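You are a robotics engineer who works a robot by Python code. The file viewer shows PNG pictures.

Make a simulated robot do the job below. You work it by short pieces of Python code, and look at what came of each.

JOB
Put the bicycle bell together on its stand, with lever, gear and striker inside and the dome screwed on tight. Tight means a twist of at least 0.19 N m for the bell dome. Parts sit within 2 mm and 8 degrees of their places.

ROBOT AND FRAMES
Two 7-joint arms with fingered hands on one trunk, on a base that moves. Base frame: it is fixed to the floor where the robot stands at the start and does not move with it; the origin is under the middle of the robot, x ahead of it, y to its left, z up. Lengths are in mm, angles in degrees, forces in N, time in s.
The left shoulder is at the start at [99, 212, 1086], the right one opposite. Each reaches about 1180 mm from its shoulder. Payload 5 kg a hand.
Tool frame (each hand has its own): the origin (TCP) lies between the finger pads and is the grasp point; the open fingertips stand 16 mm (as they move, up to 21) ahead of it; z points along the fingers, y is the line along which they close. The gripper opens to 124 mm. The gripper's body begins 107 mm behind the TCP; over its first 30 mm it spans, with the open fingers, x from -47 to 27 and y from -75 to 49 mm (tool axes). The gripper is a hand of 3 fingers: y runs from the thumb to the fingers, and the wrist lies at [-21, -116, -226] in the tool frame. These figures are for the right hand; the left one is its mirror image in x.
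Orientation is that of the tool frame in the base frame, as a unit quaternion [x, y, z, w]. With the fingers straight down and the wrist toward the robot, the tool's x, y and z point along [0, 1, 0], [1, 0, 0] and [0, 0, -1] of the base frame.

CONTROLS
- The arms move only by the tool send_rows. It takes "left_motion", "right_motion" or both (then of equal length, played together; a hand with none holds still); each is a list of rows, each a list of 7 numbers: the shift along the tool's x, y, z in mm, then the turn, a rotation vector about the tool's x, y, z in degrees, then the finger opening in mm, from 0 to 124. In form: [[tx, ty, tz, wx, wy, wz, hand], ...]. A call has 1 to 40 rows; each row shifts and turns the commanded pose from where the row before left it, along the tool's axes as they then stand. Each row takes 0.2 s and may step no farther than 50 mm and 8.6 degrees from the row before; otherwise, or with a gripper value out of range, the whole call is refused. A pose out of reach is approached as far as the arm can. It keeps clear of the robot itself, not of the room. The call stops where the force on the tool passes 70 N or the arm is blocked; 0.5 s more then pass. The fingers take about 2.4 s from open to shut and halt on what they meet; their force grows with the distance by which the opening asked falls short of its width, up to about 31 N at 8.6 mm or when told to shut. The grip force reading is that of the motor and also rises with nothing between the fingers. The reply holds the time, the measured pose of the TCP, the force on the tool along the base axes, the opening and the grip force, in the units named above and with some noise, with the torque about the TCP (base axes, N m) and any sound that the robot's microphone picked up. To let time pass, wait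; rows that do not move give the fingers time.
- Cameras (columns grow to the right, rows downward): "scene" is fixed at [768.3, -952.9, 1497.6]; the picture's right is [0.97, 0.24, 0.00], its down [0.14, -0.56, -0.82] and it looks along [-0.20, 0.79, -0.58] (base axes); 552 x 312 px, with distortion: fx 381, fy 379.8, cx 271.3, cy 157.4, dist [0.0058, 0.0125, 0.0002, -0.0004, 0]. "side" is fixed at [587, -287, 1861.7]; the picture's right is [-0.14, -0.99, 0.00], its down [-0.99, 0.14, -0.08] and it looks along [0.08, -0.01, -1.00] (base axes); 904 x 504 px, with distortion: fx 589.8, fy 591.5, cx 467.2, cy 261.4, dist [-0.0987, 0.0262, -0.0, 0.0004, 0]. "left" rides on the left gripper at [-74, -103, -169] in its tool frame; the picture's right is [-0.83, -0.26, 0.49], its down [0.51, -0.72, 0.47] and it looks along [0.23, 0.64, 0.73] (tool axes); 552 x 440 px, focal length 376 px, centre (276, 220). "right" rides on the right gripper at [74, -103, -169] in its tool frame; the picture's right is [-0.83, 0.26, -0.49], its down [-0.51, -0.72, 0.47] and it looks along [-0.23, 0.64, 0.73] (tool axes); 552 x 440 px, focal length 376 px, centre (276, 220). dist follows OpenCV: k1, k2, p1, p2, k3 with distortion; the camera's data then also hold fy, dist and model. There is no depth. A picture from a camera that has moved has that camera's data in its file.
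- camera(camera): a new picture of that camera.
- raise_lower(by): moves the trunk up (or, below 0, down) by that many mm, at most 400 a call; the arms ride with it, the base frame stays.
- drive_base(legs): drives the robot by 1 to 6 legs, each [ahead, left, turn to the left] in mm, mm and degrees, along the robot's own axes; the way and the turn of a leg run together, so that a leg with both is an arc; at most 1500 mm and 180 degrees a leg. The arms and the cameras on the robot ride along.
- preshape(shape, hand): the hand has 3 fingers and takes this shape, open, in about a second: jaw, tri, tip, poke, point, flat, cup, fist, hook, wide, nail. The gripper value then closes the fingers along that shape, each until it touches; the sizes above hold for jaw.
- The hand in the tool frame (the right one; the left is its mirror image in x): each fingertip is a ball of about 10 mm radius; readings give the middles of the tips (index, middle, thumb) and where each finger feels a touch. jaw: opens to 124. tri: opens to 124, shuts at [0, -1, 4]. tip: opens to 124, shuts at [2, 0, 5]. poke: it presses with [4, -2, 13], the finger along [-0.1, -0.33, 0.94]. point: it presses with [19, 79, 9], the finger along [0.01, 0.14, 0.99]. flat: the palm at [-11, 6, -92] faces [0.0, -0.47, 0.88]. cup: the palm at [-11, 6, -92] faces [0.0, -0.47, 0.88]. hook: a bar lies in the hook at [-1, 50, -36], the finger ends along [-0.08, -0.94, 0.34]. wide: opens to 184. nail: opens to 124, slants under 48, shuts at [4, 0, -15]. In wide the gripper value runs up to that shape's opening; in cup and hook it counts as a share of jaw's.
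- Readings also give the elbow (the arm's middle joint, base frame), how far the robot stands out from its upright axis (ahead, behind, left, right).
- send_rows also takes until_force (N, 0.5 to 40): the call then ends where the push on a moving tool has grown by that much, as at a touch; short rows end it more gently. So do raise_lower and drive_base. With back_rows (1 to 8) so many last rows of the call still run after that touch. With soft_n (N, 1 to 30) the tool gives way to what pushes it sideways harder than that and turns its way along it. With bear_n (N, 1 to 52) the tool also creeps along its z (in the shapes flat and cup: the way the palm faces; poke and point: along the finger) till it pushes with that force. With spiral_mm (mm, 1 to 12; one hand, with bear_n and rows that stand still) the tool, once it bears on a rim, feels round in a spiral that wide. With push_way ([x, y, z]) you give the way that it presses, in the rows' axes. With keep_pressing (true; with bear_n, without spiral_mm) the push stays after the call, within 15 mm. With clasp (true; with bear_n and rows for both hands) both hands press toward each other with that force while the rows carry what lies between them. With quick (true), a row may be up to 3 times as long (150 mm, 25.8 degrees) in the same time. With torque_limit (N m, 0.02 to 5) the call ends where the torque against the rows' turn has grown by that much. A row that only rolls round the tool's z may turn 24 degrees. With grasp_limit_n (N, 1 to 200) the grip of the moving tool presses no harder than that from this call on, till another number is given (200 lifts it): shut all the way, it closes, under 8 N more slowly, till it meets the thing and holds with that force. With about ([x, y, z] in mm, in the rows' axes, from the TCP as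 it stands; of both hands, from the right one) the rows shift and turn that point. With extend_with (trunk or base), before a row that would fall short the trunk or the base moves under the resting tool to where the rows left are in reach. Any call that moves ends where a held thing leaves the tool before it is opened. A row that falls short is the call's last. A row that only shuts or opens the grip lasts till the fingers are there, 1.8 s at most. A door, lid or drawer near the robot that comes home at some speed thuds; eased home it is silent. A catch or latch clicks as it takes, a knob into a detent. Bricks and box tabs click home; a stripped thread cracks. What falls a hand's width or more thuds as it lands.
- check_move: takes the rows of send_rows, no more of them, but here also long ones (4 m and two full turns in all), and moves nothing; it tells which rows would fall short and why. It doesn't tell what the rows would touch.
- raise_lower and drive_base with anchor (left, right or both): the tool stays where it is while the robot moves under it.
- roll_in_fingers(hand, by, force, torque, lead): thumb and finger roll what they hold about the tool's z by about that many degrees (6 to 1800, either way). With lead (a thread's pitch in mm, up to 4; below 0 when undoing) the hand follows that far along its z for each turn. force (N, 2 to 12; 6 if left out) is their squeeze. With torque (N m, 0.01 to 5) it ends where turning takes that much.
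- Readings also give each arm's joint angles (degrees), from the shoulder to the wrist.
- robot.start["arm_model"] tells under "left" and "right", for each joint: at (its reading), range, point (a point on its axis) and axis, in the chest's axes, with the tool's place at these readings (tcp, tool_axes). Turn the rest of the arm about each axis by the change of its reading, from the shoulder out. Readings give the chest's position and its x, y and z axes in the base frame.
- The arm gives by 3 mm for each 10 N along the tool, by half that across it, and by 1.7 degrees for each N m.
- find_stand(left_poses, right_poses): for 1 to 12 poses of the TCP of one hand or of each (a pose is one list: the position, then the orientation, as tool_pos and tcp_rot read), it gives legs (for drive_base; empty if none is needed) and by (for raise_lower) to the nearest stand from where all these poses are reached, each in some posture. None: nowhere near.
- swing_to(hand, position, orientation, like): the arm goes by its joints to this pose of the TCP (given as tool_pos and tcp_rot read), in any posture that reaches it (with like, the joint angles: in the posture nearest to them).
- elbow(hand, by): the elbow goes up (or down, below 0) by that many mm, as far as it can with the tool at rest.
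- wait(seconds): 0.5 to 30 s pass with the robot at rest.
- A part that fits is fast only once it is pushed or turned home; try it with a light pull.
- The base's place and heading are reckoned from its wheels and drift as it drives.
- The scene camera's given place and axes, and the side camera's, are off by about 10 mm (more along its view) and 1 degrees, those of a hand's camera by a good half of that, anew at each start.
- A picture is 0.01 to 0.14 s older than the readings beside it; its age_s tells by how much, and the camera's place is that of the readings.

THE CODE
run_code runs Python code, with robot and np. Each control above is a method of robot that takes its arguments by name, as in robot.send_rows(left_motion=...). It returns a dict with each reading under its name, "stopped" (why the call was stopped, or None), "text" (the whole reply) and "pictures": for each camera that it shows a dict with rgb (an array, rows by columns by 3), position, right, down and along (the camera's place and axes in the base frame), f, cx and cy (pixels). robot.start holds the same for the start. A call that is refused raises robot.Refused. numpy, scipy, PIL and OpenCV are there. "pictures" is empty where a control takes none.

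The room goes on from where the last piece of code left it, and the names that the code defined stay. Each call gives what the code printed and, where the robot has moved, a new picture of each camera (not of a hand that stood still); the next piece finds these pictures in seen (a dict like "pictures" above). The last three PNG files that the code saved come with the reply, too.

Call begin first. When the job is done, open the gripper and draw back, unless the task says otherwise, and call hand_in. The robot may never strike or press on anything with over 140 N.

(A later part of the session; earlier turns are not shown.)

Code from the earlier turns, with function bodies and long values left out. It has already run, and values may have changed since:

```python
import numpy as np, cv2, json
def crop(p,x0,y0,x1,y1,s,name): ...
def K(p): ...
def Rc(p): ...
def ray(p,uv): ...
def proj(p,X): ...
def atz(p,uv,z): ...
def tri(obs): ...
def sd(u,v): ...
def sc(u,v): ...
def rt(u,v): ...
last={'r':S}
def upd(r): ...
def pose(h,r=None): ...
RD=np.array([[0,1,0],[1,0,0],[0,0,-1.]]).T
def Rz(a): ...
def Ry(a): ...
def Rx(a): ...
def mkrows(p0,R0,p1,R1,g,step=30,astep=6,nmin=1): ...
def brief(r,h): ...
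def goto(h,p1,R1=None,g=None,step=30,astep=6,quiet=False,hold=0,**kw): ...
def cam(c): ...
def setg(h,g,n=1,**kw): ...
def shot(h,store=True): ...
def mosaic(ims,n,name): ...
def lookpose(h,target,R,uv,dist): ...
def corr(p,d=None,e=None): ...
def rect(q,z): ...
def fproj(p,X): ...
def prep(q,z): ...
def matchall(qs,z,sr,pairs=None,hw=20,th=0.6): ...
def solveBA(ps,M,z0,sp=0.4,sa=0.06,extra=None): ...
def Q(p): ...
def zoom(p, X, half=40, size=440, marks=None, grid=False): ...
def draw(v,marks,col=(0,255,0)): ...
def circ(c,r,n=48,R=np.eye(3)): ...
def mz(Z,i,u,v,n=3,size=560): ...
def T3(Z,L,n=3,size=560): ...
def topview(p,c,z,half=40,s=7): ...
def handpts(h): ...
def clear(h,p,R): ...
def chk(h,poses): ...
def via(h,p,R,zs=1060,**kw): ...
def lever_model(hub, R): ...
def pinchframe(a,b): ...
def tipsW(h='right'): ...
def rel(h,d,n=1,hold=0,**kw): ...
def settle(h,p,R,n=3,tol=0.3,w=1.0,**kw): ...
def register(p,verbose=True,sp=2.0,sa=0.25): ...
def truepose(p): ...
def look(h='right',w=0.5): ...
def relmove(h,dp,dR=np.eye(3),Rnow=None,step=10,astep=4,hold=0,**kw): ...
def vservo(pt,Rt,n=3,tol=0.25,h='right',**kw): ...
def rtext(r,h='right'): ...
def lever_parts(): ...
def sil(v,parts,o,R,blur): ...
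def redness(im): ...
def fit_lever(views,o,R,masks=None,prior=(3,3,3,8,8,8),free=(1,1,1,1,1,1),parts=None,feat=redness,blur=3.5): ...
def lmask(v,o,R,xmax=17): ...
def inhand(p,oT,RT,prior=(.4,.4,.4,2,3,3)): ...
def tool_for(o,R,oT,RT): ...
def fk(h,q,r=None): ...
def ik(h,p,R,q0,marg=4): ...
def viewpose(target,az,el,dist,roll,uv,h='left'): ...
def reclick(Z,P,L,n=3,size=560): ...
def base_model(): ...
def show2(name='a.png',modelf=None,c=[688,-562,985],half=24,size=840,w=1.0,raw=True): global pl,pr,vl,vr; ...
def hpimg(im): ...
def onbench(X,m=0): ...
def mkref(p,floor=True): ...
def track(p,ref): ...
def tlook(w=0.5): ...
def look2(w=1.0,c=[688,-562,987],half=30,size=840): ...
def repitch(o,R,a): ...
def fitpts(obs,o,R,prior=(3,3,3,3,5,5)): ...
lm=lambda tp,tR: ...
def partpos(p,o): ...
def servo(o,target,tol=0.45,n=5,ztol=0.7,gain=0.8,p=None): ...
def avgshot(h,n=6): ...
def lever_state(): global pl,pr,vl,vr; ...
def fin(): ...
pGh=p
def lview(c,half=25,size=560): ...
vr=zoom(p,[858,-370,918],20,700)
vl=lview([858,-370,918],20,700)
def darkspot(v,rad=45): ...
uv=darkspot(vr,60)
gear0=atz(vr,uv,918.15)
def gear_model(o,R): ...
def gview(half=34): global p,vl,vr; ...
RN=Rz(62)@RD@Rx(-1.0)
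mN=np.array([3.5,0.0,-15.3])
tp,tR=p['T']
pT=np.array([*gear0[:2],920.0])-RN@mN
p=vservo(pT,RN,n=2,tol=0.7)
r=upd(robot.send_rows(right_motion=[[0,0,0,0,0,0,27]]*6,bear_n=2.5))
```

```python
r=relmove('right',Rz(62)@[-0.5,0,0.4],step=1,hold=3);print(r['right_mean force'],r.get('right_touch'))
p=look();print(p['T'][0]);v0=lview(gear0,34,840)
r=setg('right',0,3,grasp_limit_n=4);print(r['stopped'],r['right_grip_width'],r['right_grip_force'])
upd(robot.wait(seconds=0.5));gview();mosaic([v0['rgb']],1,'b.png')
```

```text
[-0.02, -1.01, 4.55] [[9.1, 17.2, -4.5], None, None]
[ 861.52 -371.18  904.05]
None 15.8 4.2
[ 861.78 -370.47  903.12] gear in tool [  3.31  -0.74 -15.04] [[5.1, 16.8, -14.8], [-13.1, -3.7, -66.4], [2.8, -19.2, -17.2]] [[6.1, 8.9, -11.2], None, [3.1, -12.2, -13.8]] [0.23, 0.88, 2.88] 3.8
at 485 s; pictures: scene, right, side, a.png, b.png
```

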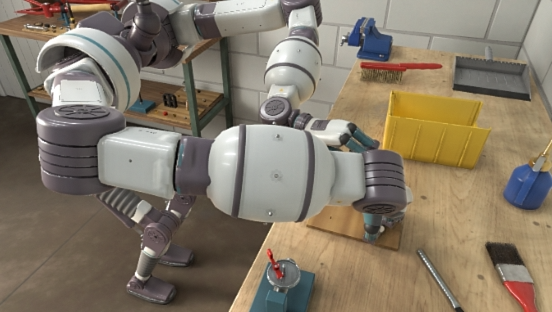

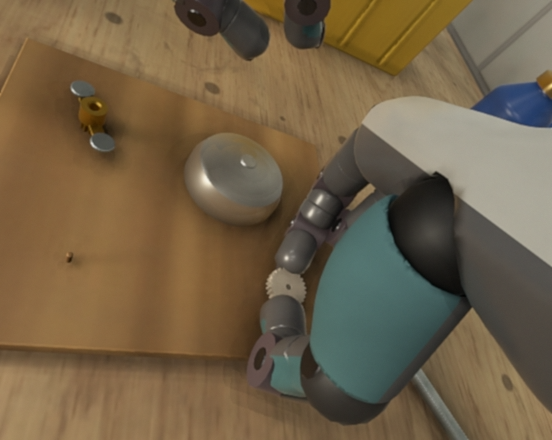

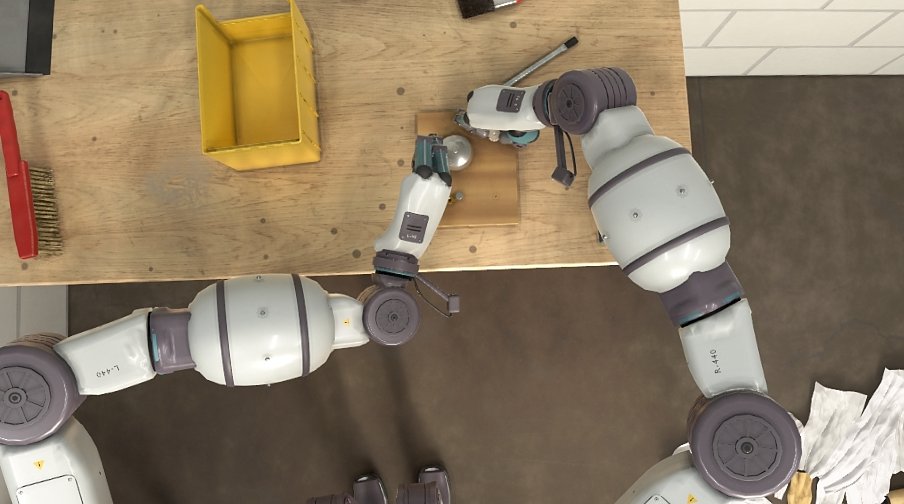

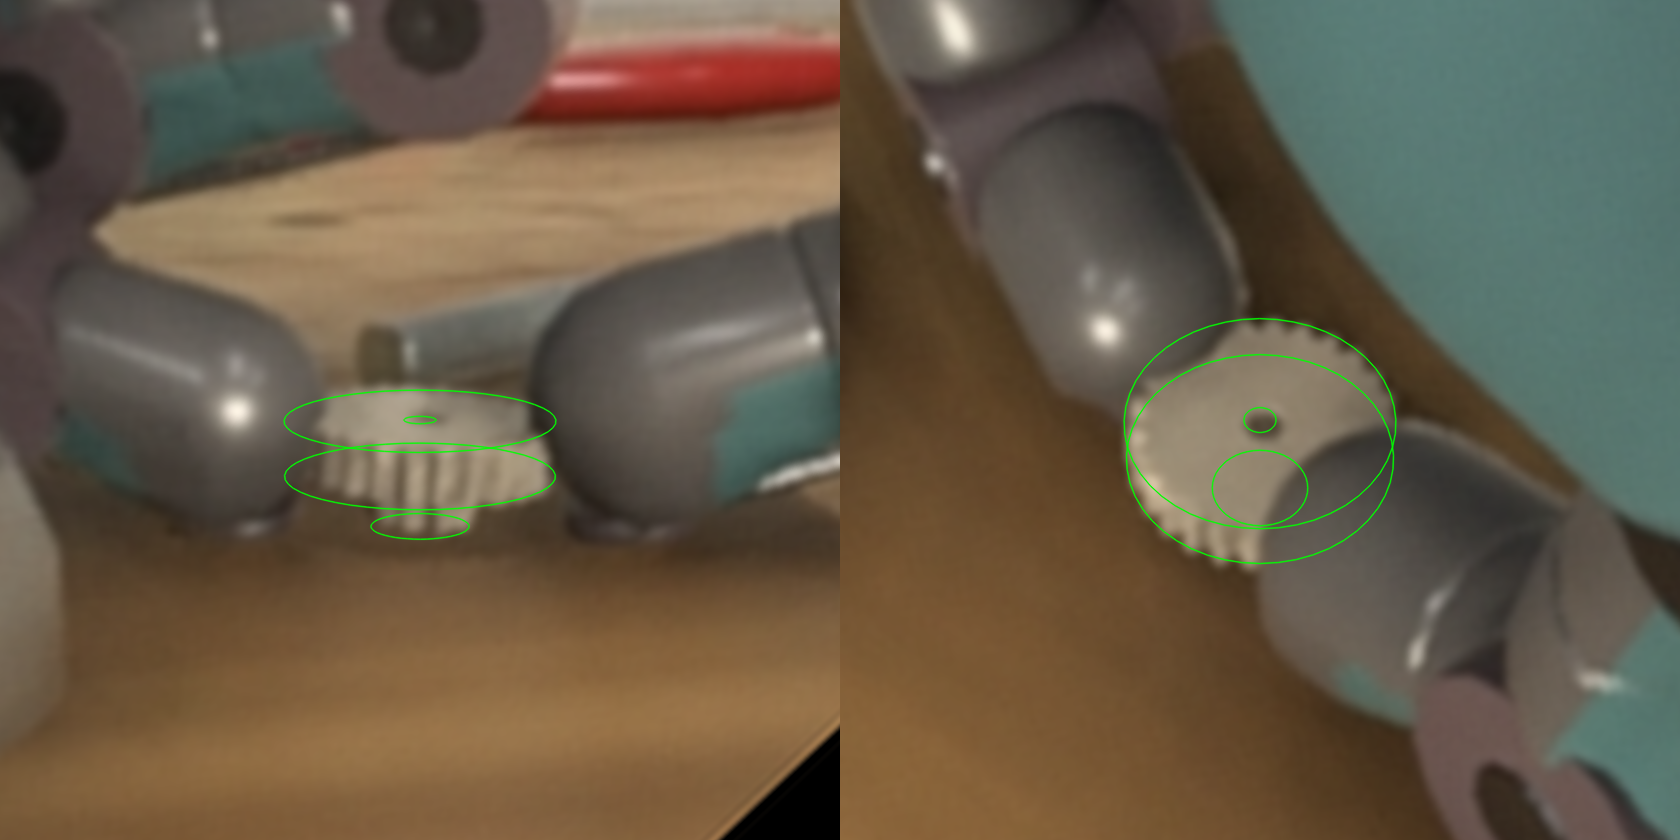

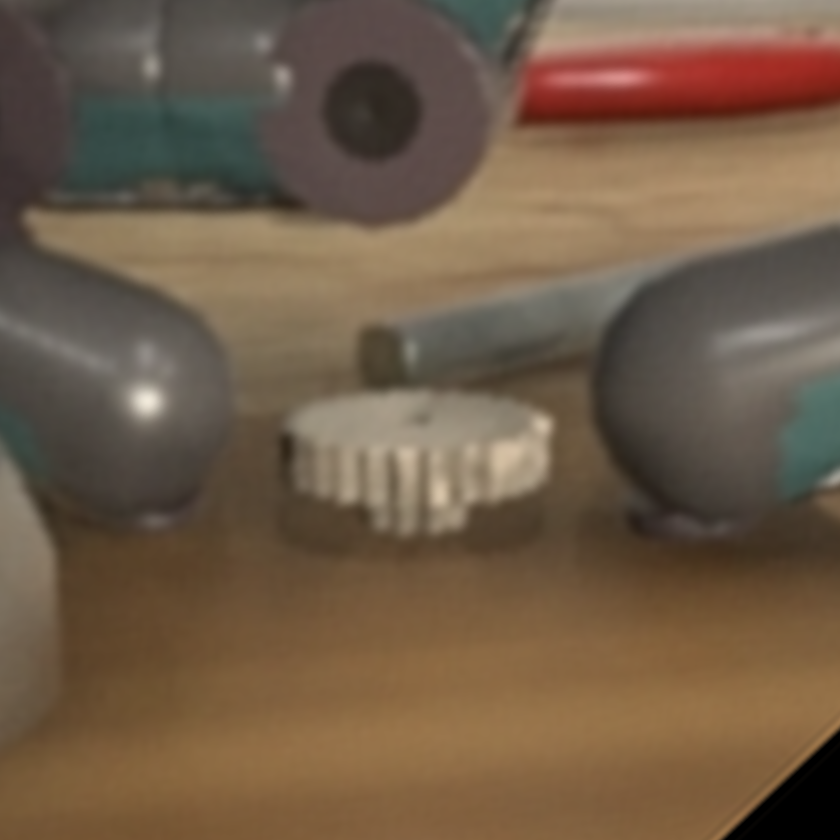

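```python
T0=p['T']
r=relmove('right',[0,0,16],step=4);print(r['stopped'],r['right_grip_width'],r['right_grip_force'])
p=look(w=2.0);tp,tR=p['T'];oG=T0[1].T@(gear0-T0[0]);c=tp+tR@oG
vr=zoom(p,c,20,840);vl=lview(c,20,840);print(c,last['r'].get('right_touch'),last['r']['right_grip_force'],last['r']['right_grip_width'])
mosaic([vl['rgb'],vr['rgb']],2,'a.png')
```

```text
stopped in row 4 (right hand): the held thing left the tool; the commanded pose is now the measured one 3.0 0.1
[ 858.63 -371.01  932.17] None 3.7 0.1
at 489 s; pictures: scene, right, side, a.png
```

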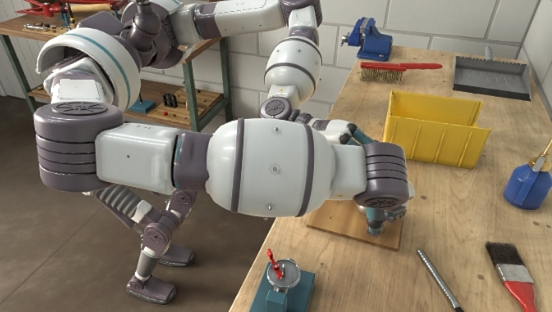

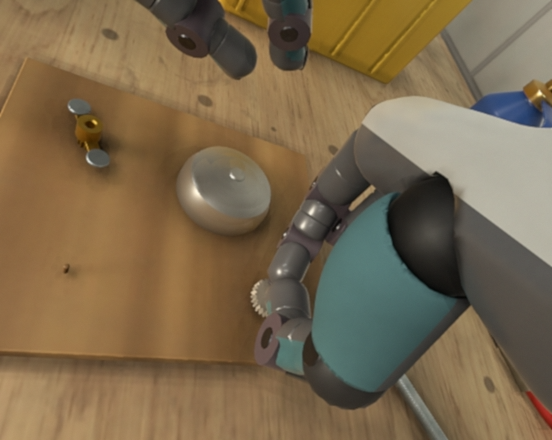

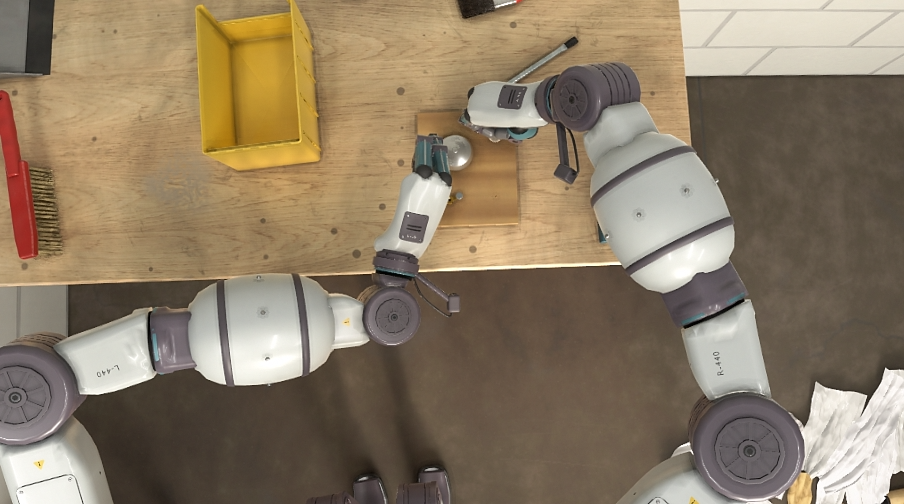

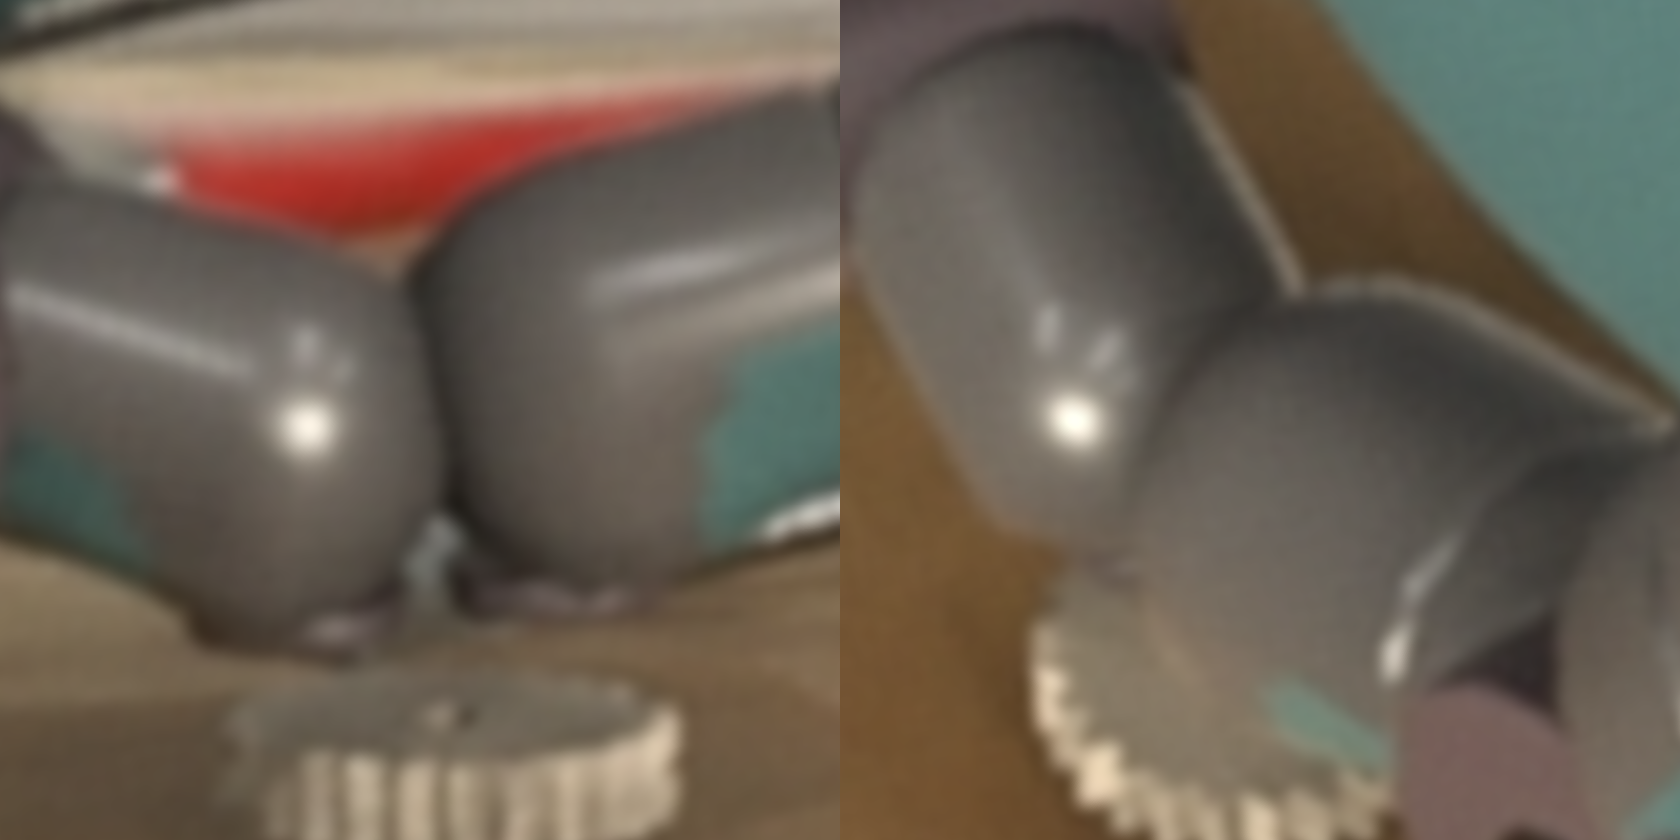

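```python
r=relmove('right',[0,0,6],step=3)
r=setg('right',30,3)
p=look(w=1.0);vr=zoom(p,[858,-371,918],20,700);uv=darkspot(vr,70);gear0=atz(vr,uv,918.15);print(uv,gear0)
draw(vr,gear_model(gear0,np.eye(3)))
tv=topview(p,[830,-385],908.9,50,7)
draw(tv,[np.array([[x,-400,908.9] for x in(780,880)])]+[[x,-400,908.9] for x in range(780,881,20)])
tv2=topview(pGh,[850,-385],908.9,50,7);draw(tv2,[np.array([[x,-400,908.9] for x in(800,900)])]+[[x,-400,908.9] for x in range(800,901,20)])
mosaic([vr['rgb'],tv['rgb'],tv2['rgb']],3,'a.png')
```

```text
[347.25 374.44] [ 856.33 -371.84  918.15]
at 492 s; pictures: scene, right, side
```

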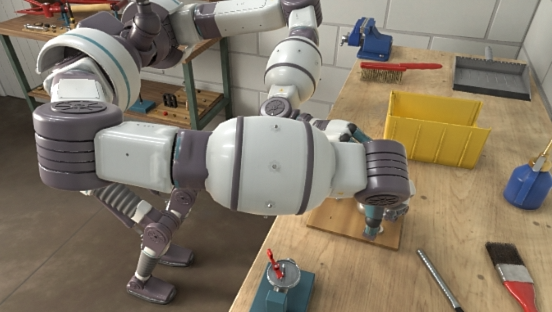

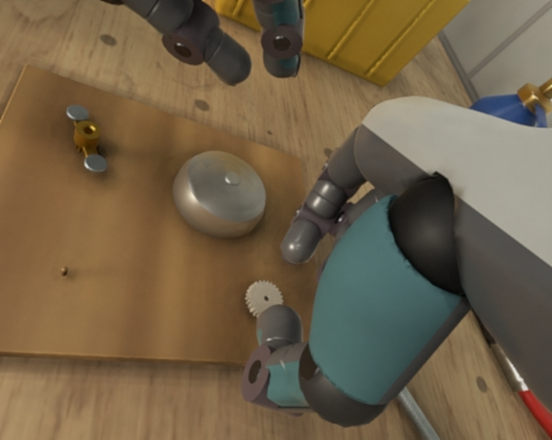

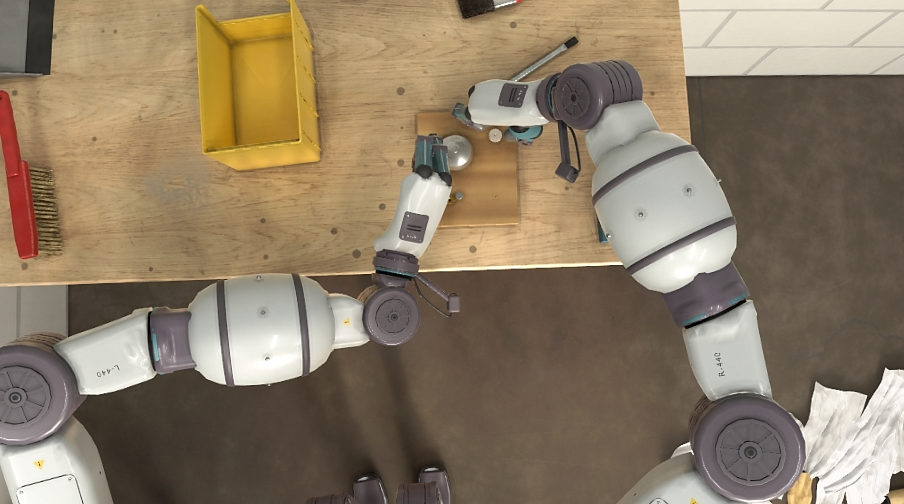

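View /workdir/runs/start0/a.png

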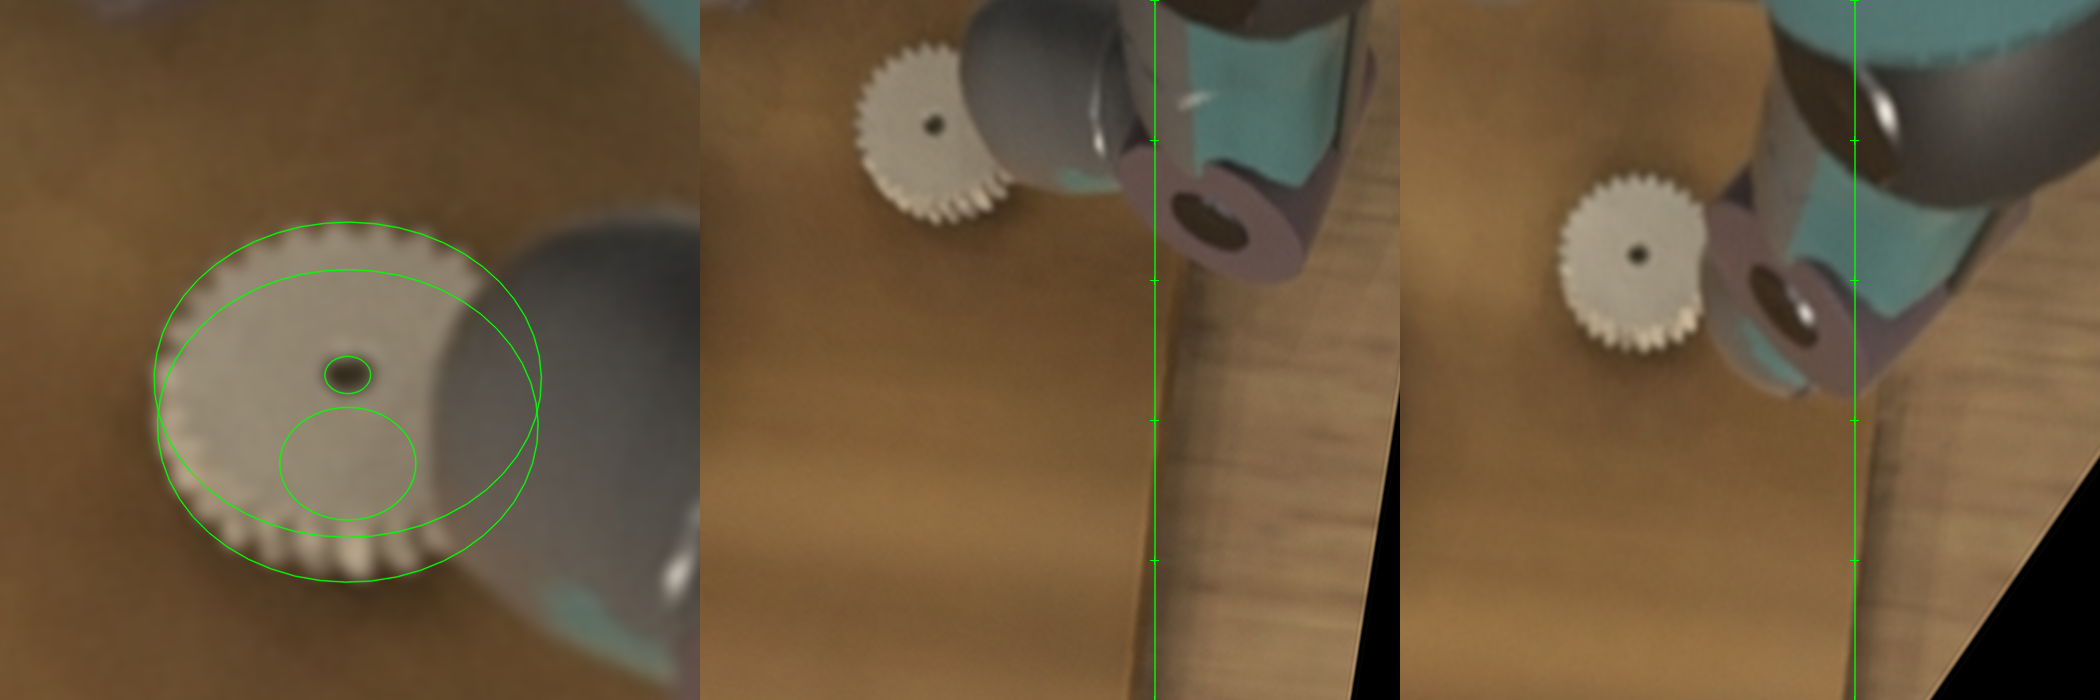

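```python
def edge_dist(g): return (g[1]-(-402.8-0.108*(g[0]-840)))*0.994
def findgear(p,guess,z=918.15,rad=70):
    v=zoom(p,[guess[0],guess[1],z],20,700);uv=darkspot(v,rad);return atz(v,uv,z)
def pushgear(psi,dist):
    global gear0,p
    Rp=Rz(psi)@RD@Rx(0.3);d=Rz(psi)@[-1,0,0]
    pT=gear0-Rp@[3.8,4.5,0];pT[2]=905.4
    p=look();tp,tR=p['T']
    r=relmove('right',[pT[0]-tp[0],pT[1]-tp[1],0],Rp@tR.T,tR,step=3)
    p=vservo(pT+[0,0,max(0,tp[2]-pT[2])],Rp,n=1,tol=0.8)
    r=relmove('right',pT+[0,0,1]-p['T'][0],step=3,until_force=4) if p['T'][0][2]>pT[2]+2 else r
    p=vservo(pT,Rp,n=2,tol=0.7)
    r=relmove('right',d*(dist+3.9),step=1,until_force=4);print(r['stopped'],r.get('right_touch'))
    r=relmove('right',-d*4,step=1)
    p=look(w=1.0);gear0=findgear(p,gear0+d*dist);print('gear',gear0,'edge',edge_dist(gear0))
r=setg('right',34,2)
pushgear(62,14);gview()
```

```text
true [ 857.72 -376.13  922.85] err [-0.14 -1.47  0.1 ] ang 0.39
  true [ 857.2  -377.57  923.84] err [ 0.38 -0.02 -0.89] ang 0.43
  true [ 857.26 -377.87  905.78] err [ 0.32  0.28 -0.38] ang 0.46
  true [ 856.8  -376.94  904.87] err [ 0.77 -0.65  0.53] ang 0.43
  true [ 858.15 -377.34  905.9 ] err [-0.58 -0.25 -0.5 ] ang 0.33
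None None
gear [ 849.56 -384.87  918.15] edge 18.846337250792573
[ 851.94 -389.95  906.02] gear in tool [  4.48   3.37 -12.12] [[3.7, 26.9, -15.0], [-13.1, -4.7, -57.6], [2.8, -27.0, -16.6]] None [0.37, -0.08, -0.33] 0.1
at 509 s; pictures: scene, right, side, a.png
```

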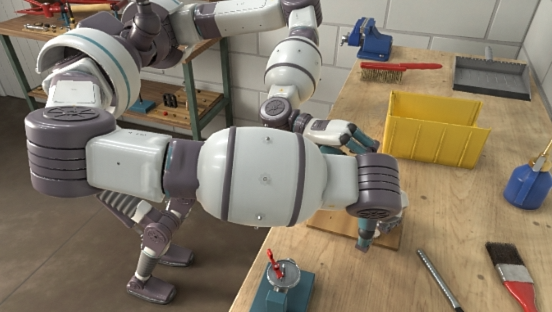

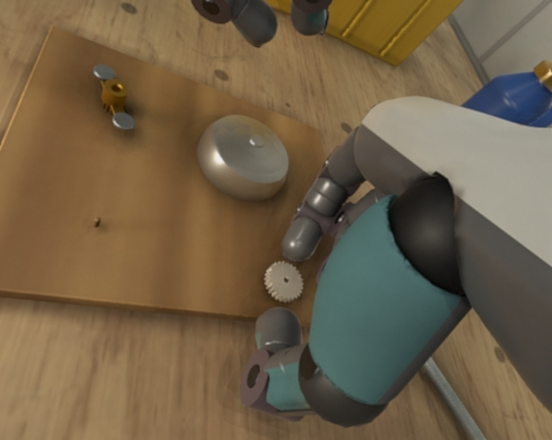

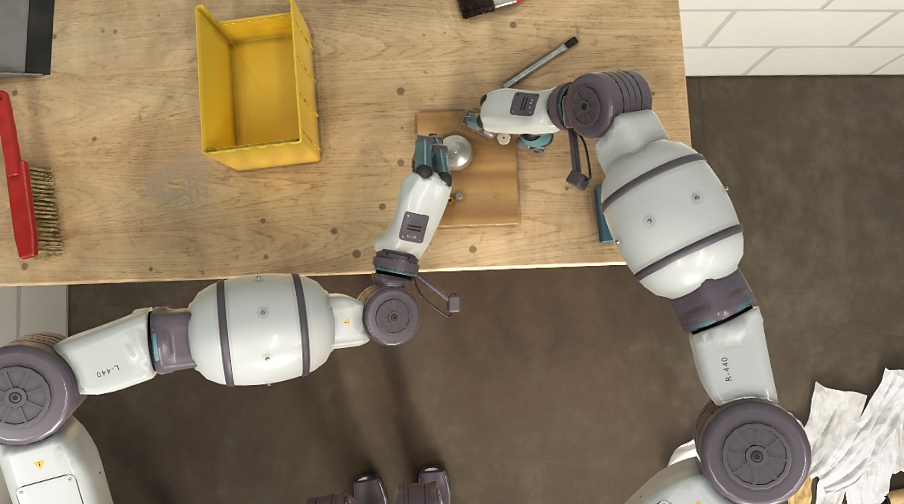

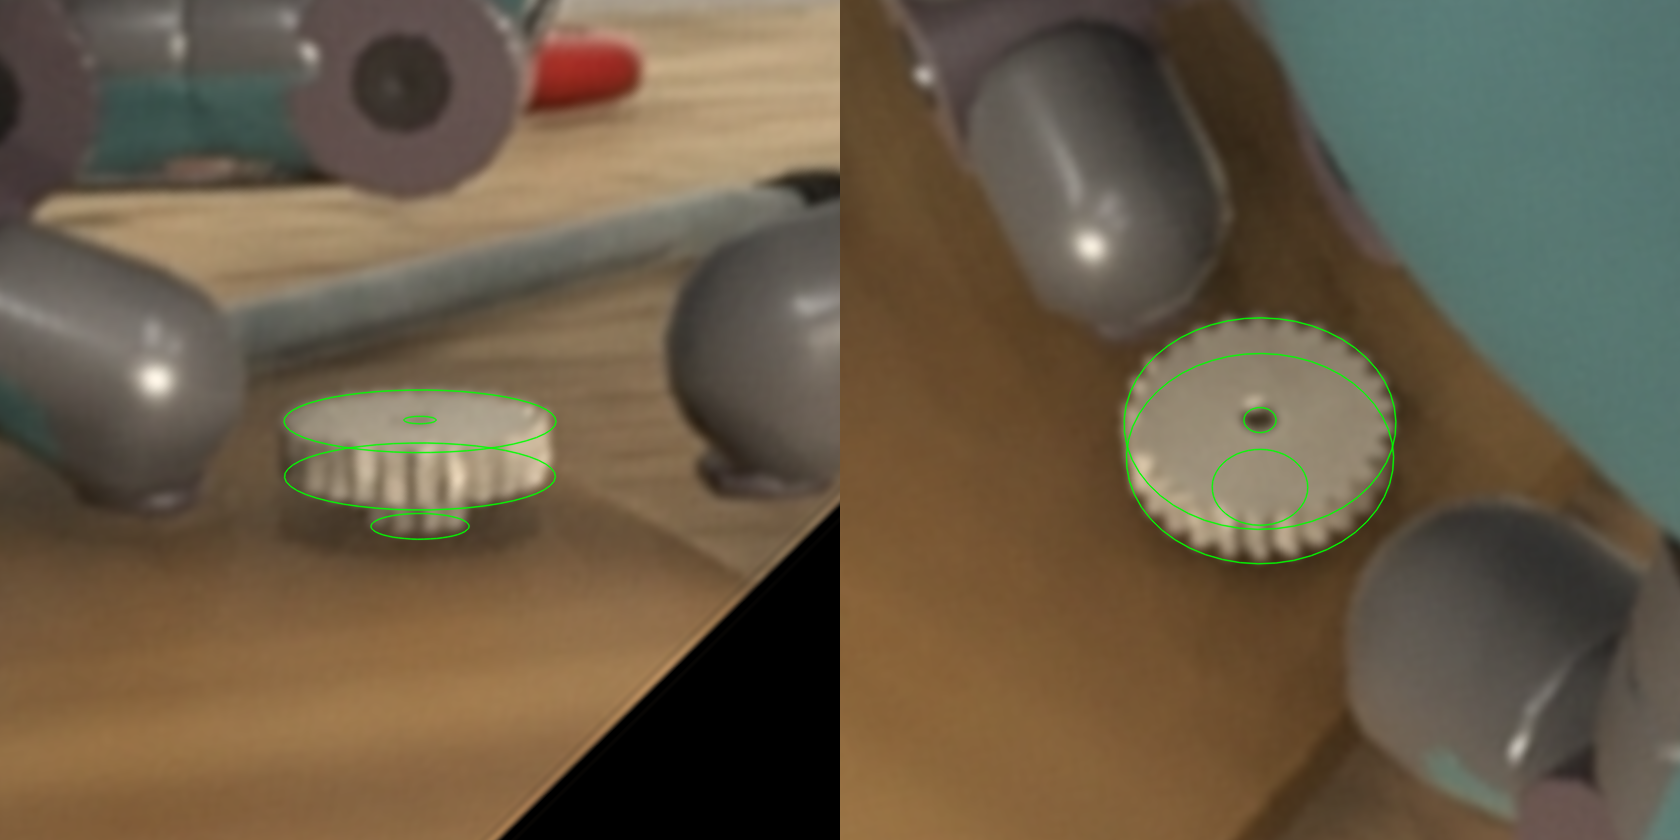

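```python
pushgear(78,10.6);gview()
```

```text
true [ 851.49 -390.52  906.54] err [ 0.85  0.46 -0.51] ang 0.34
  true [ 852.45 -390.49  906.73] err [-0.11  0.43 -0.7 ] ang 0.30
  true [ 852.48 -390.46  906.67] err [-0.14  0.4  -1.27] ang 0.30
  true [ 852.24 -390.25  904.42] err [0.11 0.18 0.98] ang 0.59
  true [ 852.21 -389.48  905.5 ] err [ 0.14 -0.59 -0.1 ] ang 0.30
None None
gear [ 847.75 -396.42  918.15] edge 7.170256713258425
[ 850.64 -401.27  905.11] gear in tool [  3.78   4.07 -13.08] [[3.7, 26.9, -15.0], [-13.1, -4.7, -57.6], [2.8, -27.0, -16.6]] None [-0.01, -0.47, -0.12] 0.0
at 524 s; pictures: scene, right, side, a.png
```

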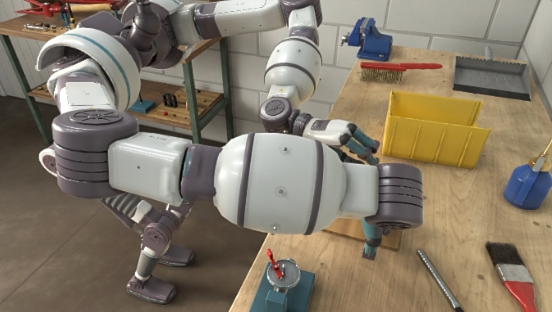

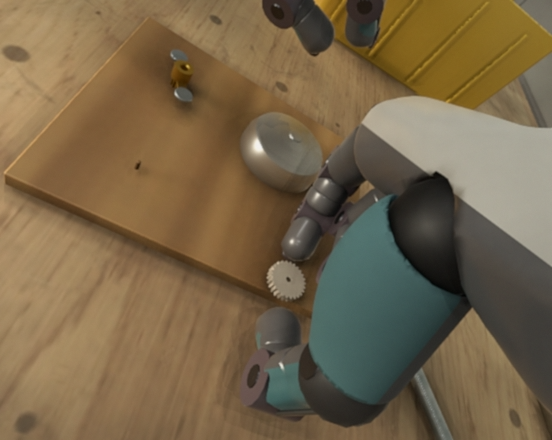

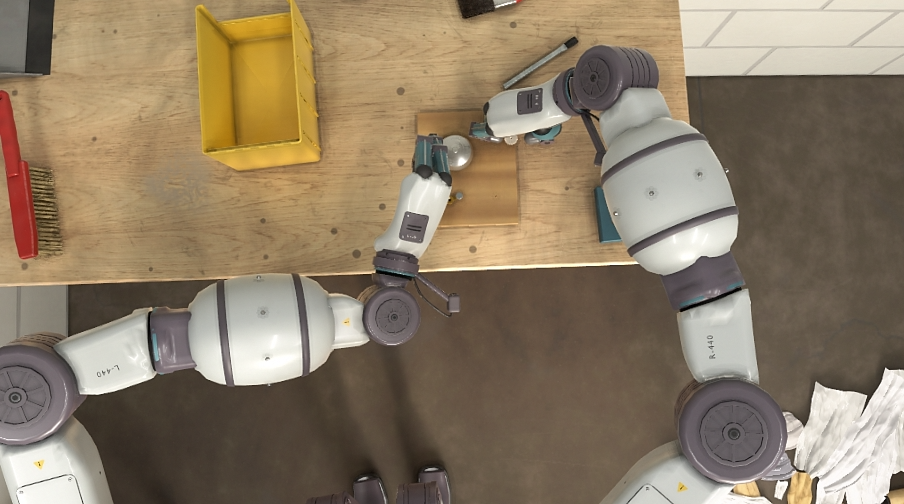

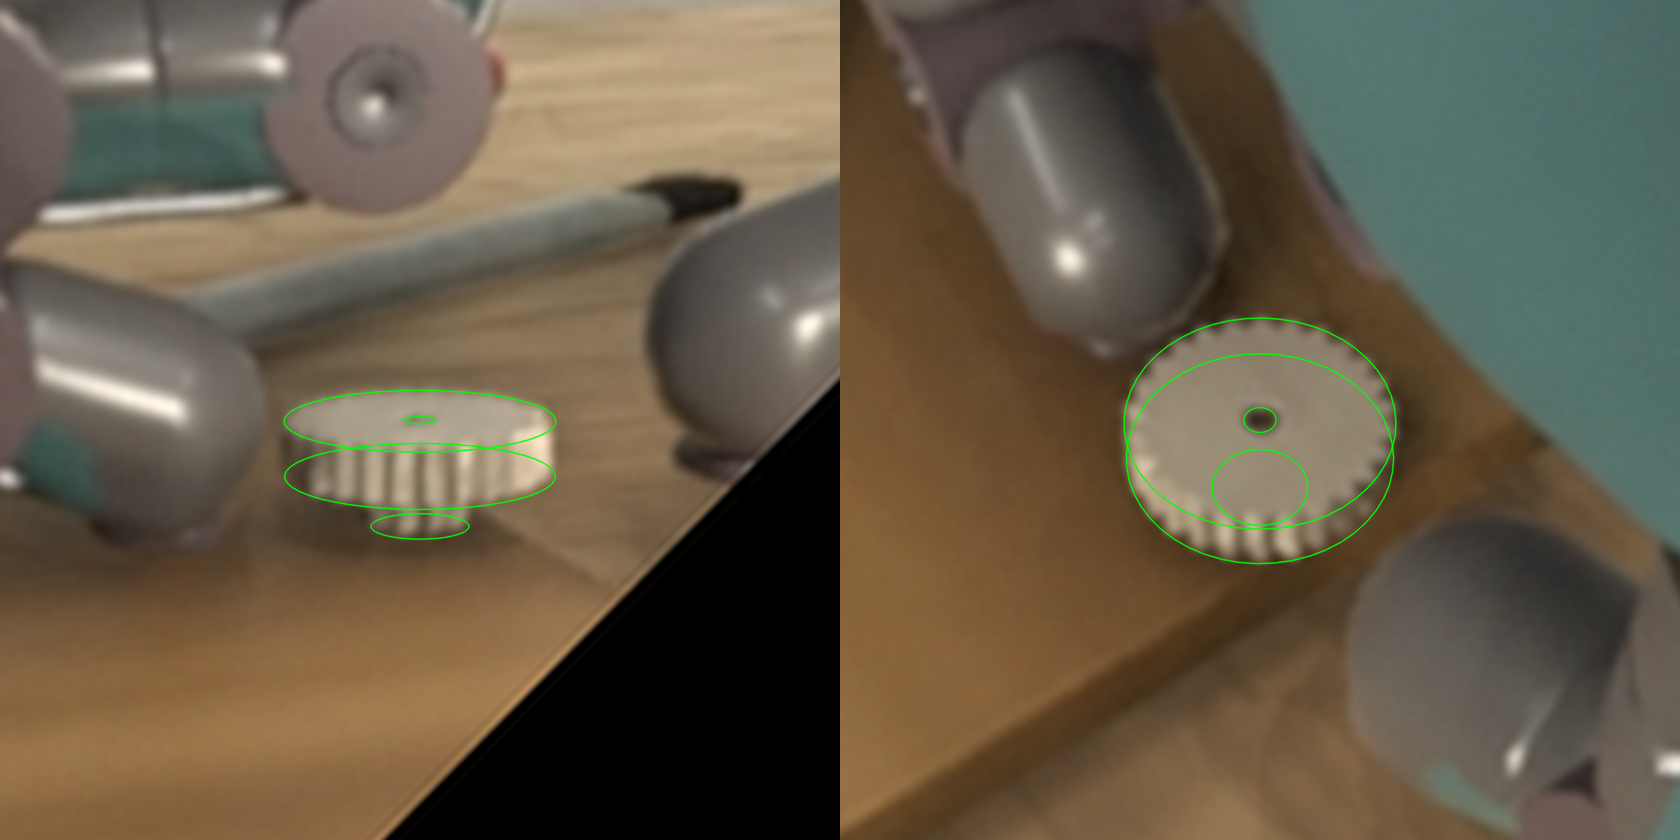

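```python
r=relmove('right',[0,0,25],step=4)
pl0,Rl0=pose('left');r=goto('left',pl0+[-90,70,50],Rl0,step=20)
Rp=Rz(5)@RD@Rx(-3)
r=goto('right',[862,-398,945],Rp,step=10)
r=goto('right',[915,-425,960],Rp,step=10)
p=look(w=1.0);pC=p
tv=topview(p,[870,-390],908.9,45,9);draw(tv,[np.array([[x,-402.8-0.108*(x-840),908.9] for x in(820,910)])]+[[x,y,908.9] for x in(880,890,900) for y in(-360,-380,-400,-410)])
mosaic([tv['rgb']],1,'a.png');print(findgear(p,gear0))
```

```text
left t 528.1 pos [ 736.1 -191.8 1037.8] z [ 0.82 -0.11 -0.56] yaw -38.9 F [-0.2, -0.7, -0.3] T [-0.01, -0.01, 0.01] w 8.7 gf 0.0 stop None
right t 531.2 pos [ 861.6 -399.   944.5] z [ 0.05  0.01 -1.  ] yaw 4.9 F [0.0, -0.1, -0.5] T [0.02, -0.01, -0.01] w 33.9 gf 0.0 stop None
right t 533.1 pos [ 913.3 -424.8  962. ] z [ 0.05  0.01 -1.  ] yaw 4.9 F [-0.4, -0.3, -0.2] T [-0.02, 0.01, -0.02] w 33.9 gf 0.0 stop None
[ 847.7  -396.63  918.15]
at 534 s; pictures: scene, right, left, side, a.png
```

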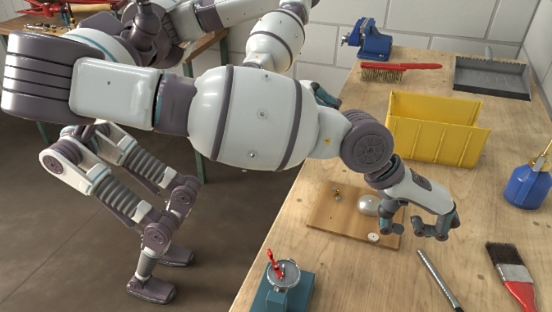

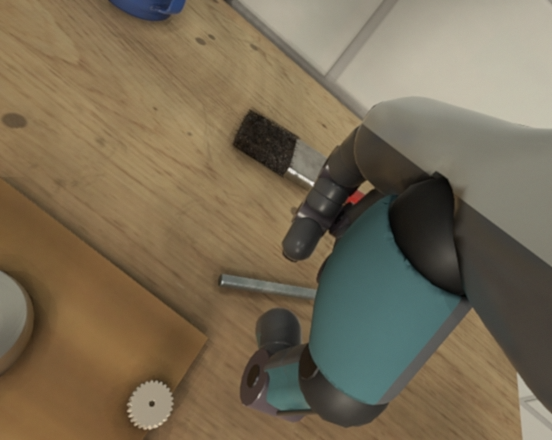

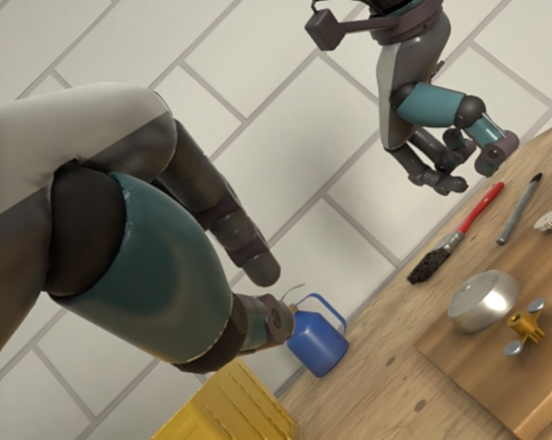

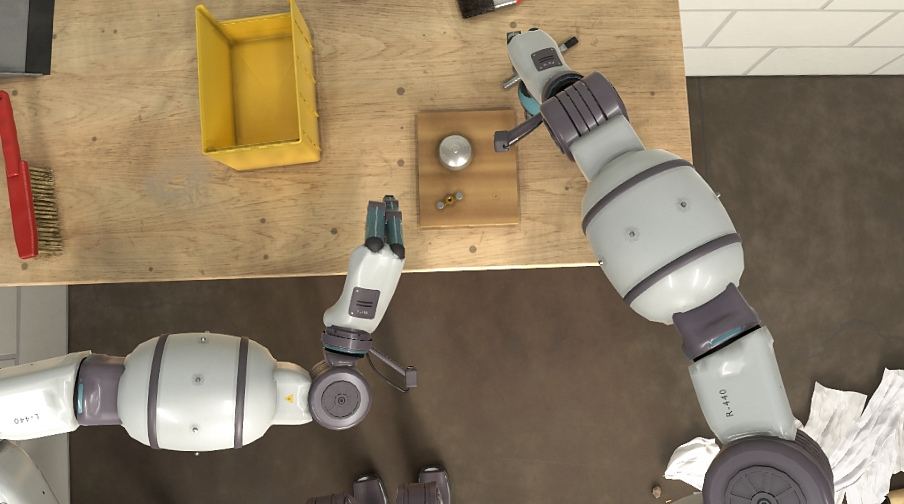

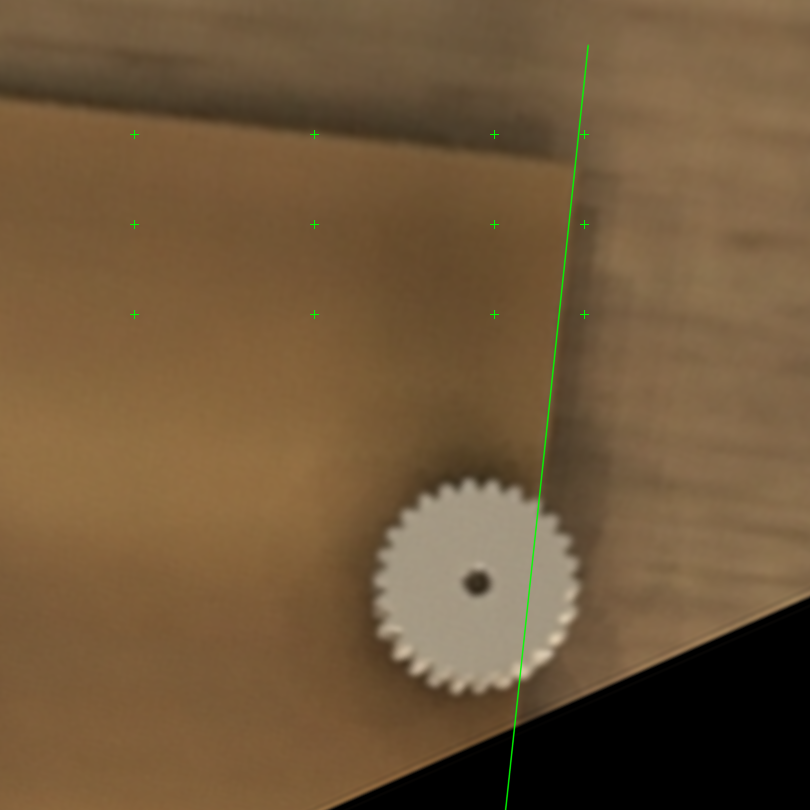

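```python
CORN=np.array([896.7,-409.0]);e1=np.array([0.994,-0.107]);n1=np.array([0.107,0.994])
def cd(g): return np.array([(CORN-g[:2])@e1,(g[:2]-CORN)@n1])
ZP=905.3
def thumbpush(target,maxd=12,off=-6.0):
    global gear0,p
    d=np.array([*(np.array(target)-gear0[:2]),0]);dist=min(maxd,np.linalg.norm(d));d/=np.linalg.norm(d)
    psi=np.degrees(np.arctan2(d[1],d[0]));Rp=Rz(psi)@RD@Rx(-3)
    pT=gear0-Rp@[2.8,off+3.5,-13];pT[2]=ZP
    p=look();tp,tR=p['T']
    if tp[2]>ZP+3:
        r=relmove('right',pT+[0,0,18]-tp,Rp@tR.T,tR,step=8)
        p=vservo(pT+[0,0,18],Rp,n=1,tol=0.8)
        r=relmove('right',[0,0,-17],step=3,until_force=4)
    p=vservo(pT,Rp,n=2,tol=0.7)
    tp,tR=p['T'];gt=tR.T@(gear0-tp)
    r=relmove('right',d*(dist+gt[1]-off),step=1,until_force=4);print(r['stopped'],r.get('right_touch'))
    r=relmove('right',-d*3.5,step=1)
    p=look(w=1.0);g0=gear0;gear0=findgear(p,gear0+d*dist);print('pushed',dist,'moved',np.linalg.norm(gear0-g0),'gear',gear0,'to edges',cd(gear0))
gear0=findgear(p,gear0)
thumbpush([882,-396],11)
v=zoom(p,gear0,34,800);draw(v,gear_model(gear0,np.eye(3)));mosaic([v['rgb']],1,'a.png')
```

```text
true [ 852.15 -400.04  921.37] err [-1.22  0.67  1.93] ang 0.06
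  true [ 850.89 -399.06  922.53] err [ 0.04 -0.31  0.77] ang 0.06
  true [ 851.15 -400.51  906.75] err [-0.22  1.14 -1.45] ang 0.08
  true [ 850.69 -398.2   905.52] err [ 0.24 -1.17 -0.22] ang 0.06
  true [ 850.92 -399.15  905.46] err [ 0.01 -0.22 -0.16] ang 0.06
None None
pushed 11 moved 11.134309497857785 gear [ 858.8  -395.76  918.15] to edges [39.09  9.1 ]
at 551 s; pictures: scene, right, side, a.png
```

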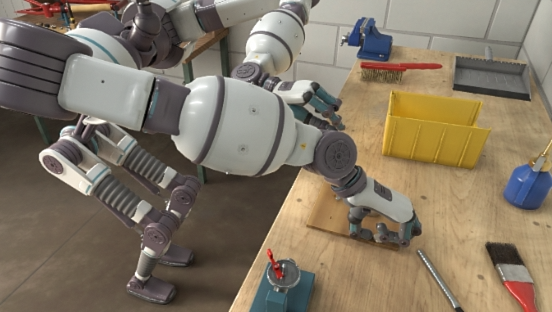

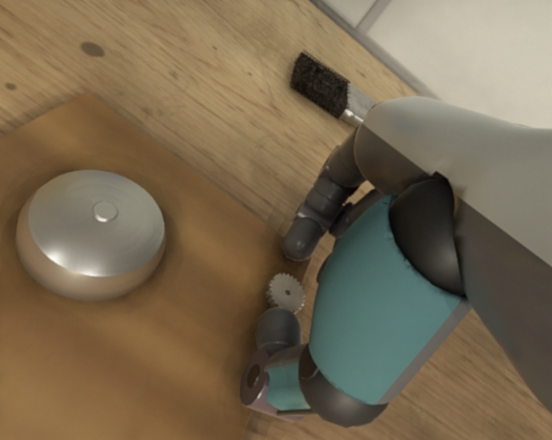

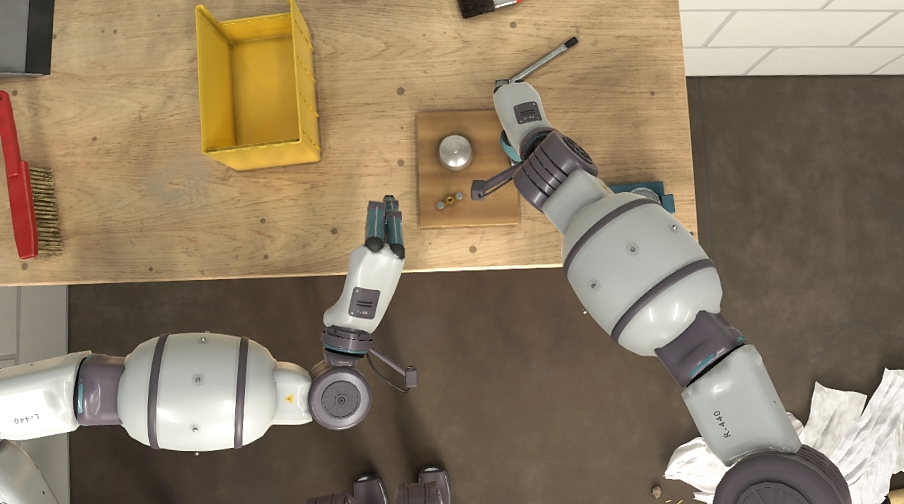

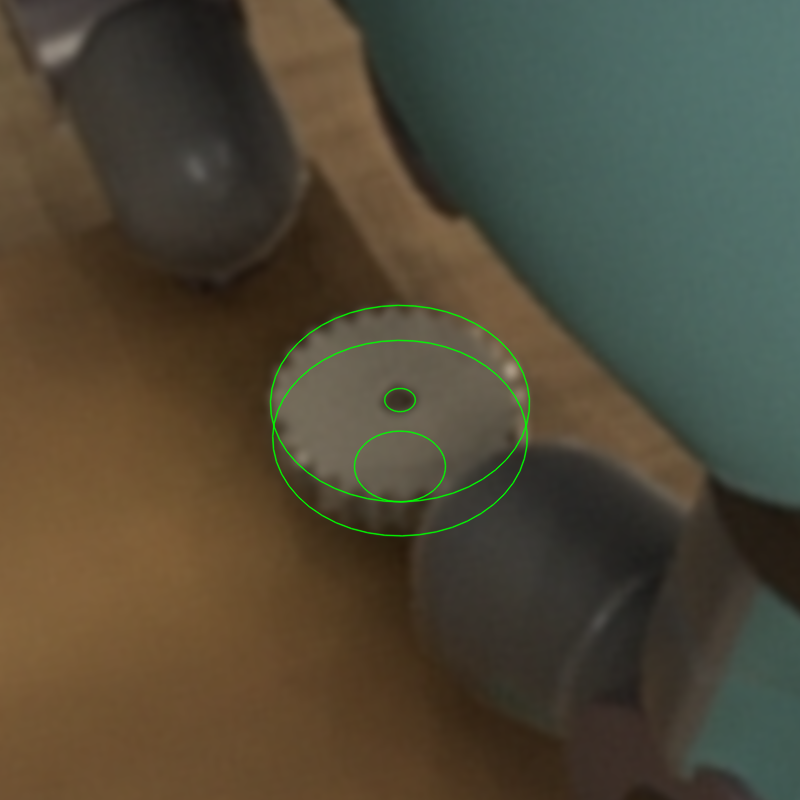

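```python
thumbpush([881.5,-399],11.5)
if cd(gear0)[1]>7: thumbpush([881.5,-399],11.5)
TG=CORN-4.7*e1+4.7*n1
if cd(gear0)[1]>6.5 and abs(gear0[0]-881.5)<2.5: thumbpush(TG,7)
v=zoom(p,gear0,34,800);draw(v,gear_model(gear0,np.eye(3)));mosaic([v['rgb']],1,'a.png')
```

```text
true [ 863.59 -398.02  904.3 ] err [-2.04 -0.96  1.  ] ang 9.22
  true [ 862.04 -399.44  906.14] err [-0.49  0.45 -0.84] ang 0.35
  true [ 860.74 -398.52  905.19] err [ 0.81 -0.46  0.11] ang 0.37
None [None, None, [3.3, -28.0, -5.7]]
pushed 11.5 moved 9.687813381088667 gear [ 868.35 -397.41  918.15] to edges [29.42  8.48]
  true [ 873.53 -400.41  904.99] err [-2.37 -0.16  0.31] ang 1.52
  true [ 870.33 -400.28  904.5 ] err [ 0.84 -0.29  0.8 ] ang 0.19
  true [ 871.95 -401.27  905.68] err [-0.79  0.7  -0.38] ang 0.22
None None
pushed 11.5 moved 7.8975446335617985 gear [ 876.24 -397.58  918.15] to edges [21.56  9.17]
at 572 s; pictures: scene, right, side, a.png
```

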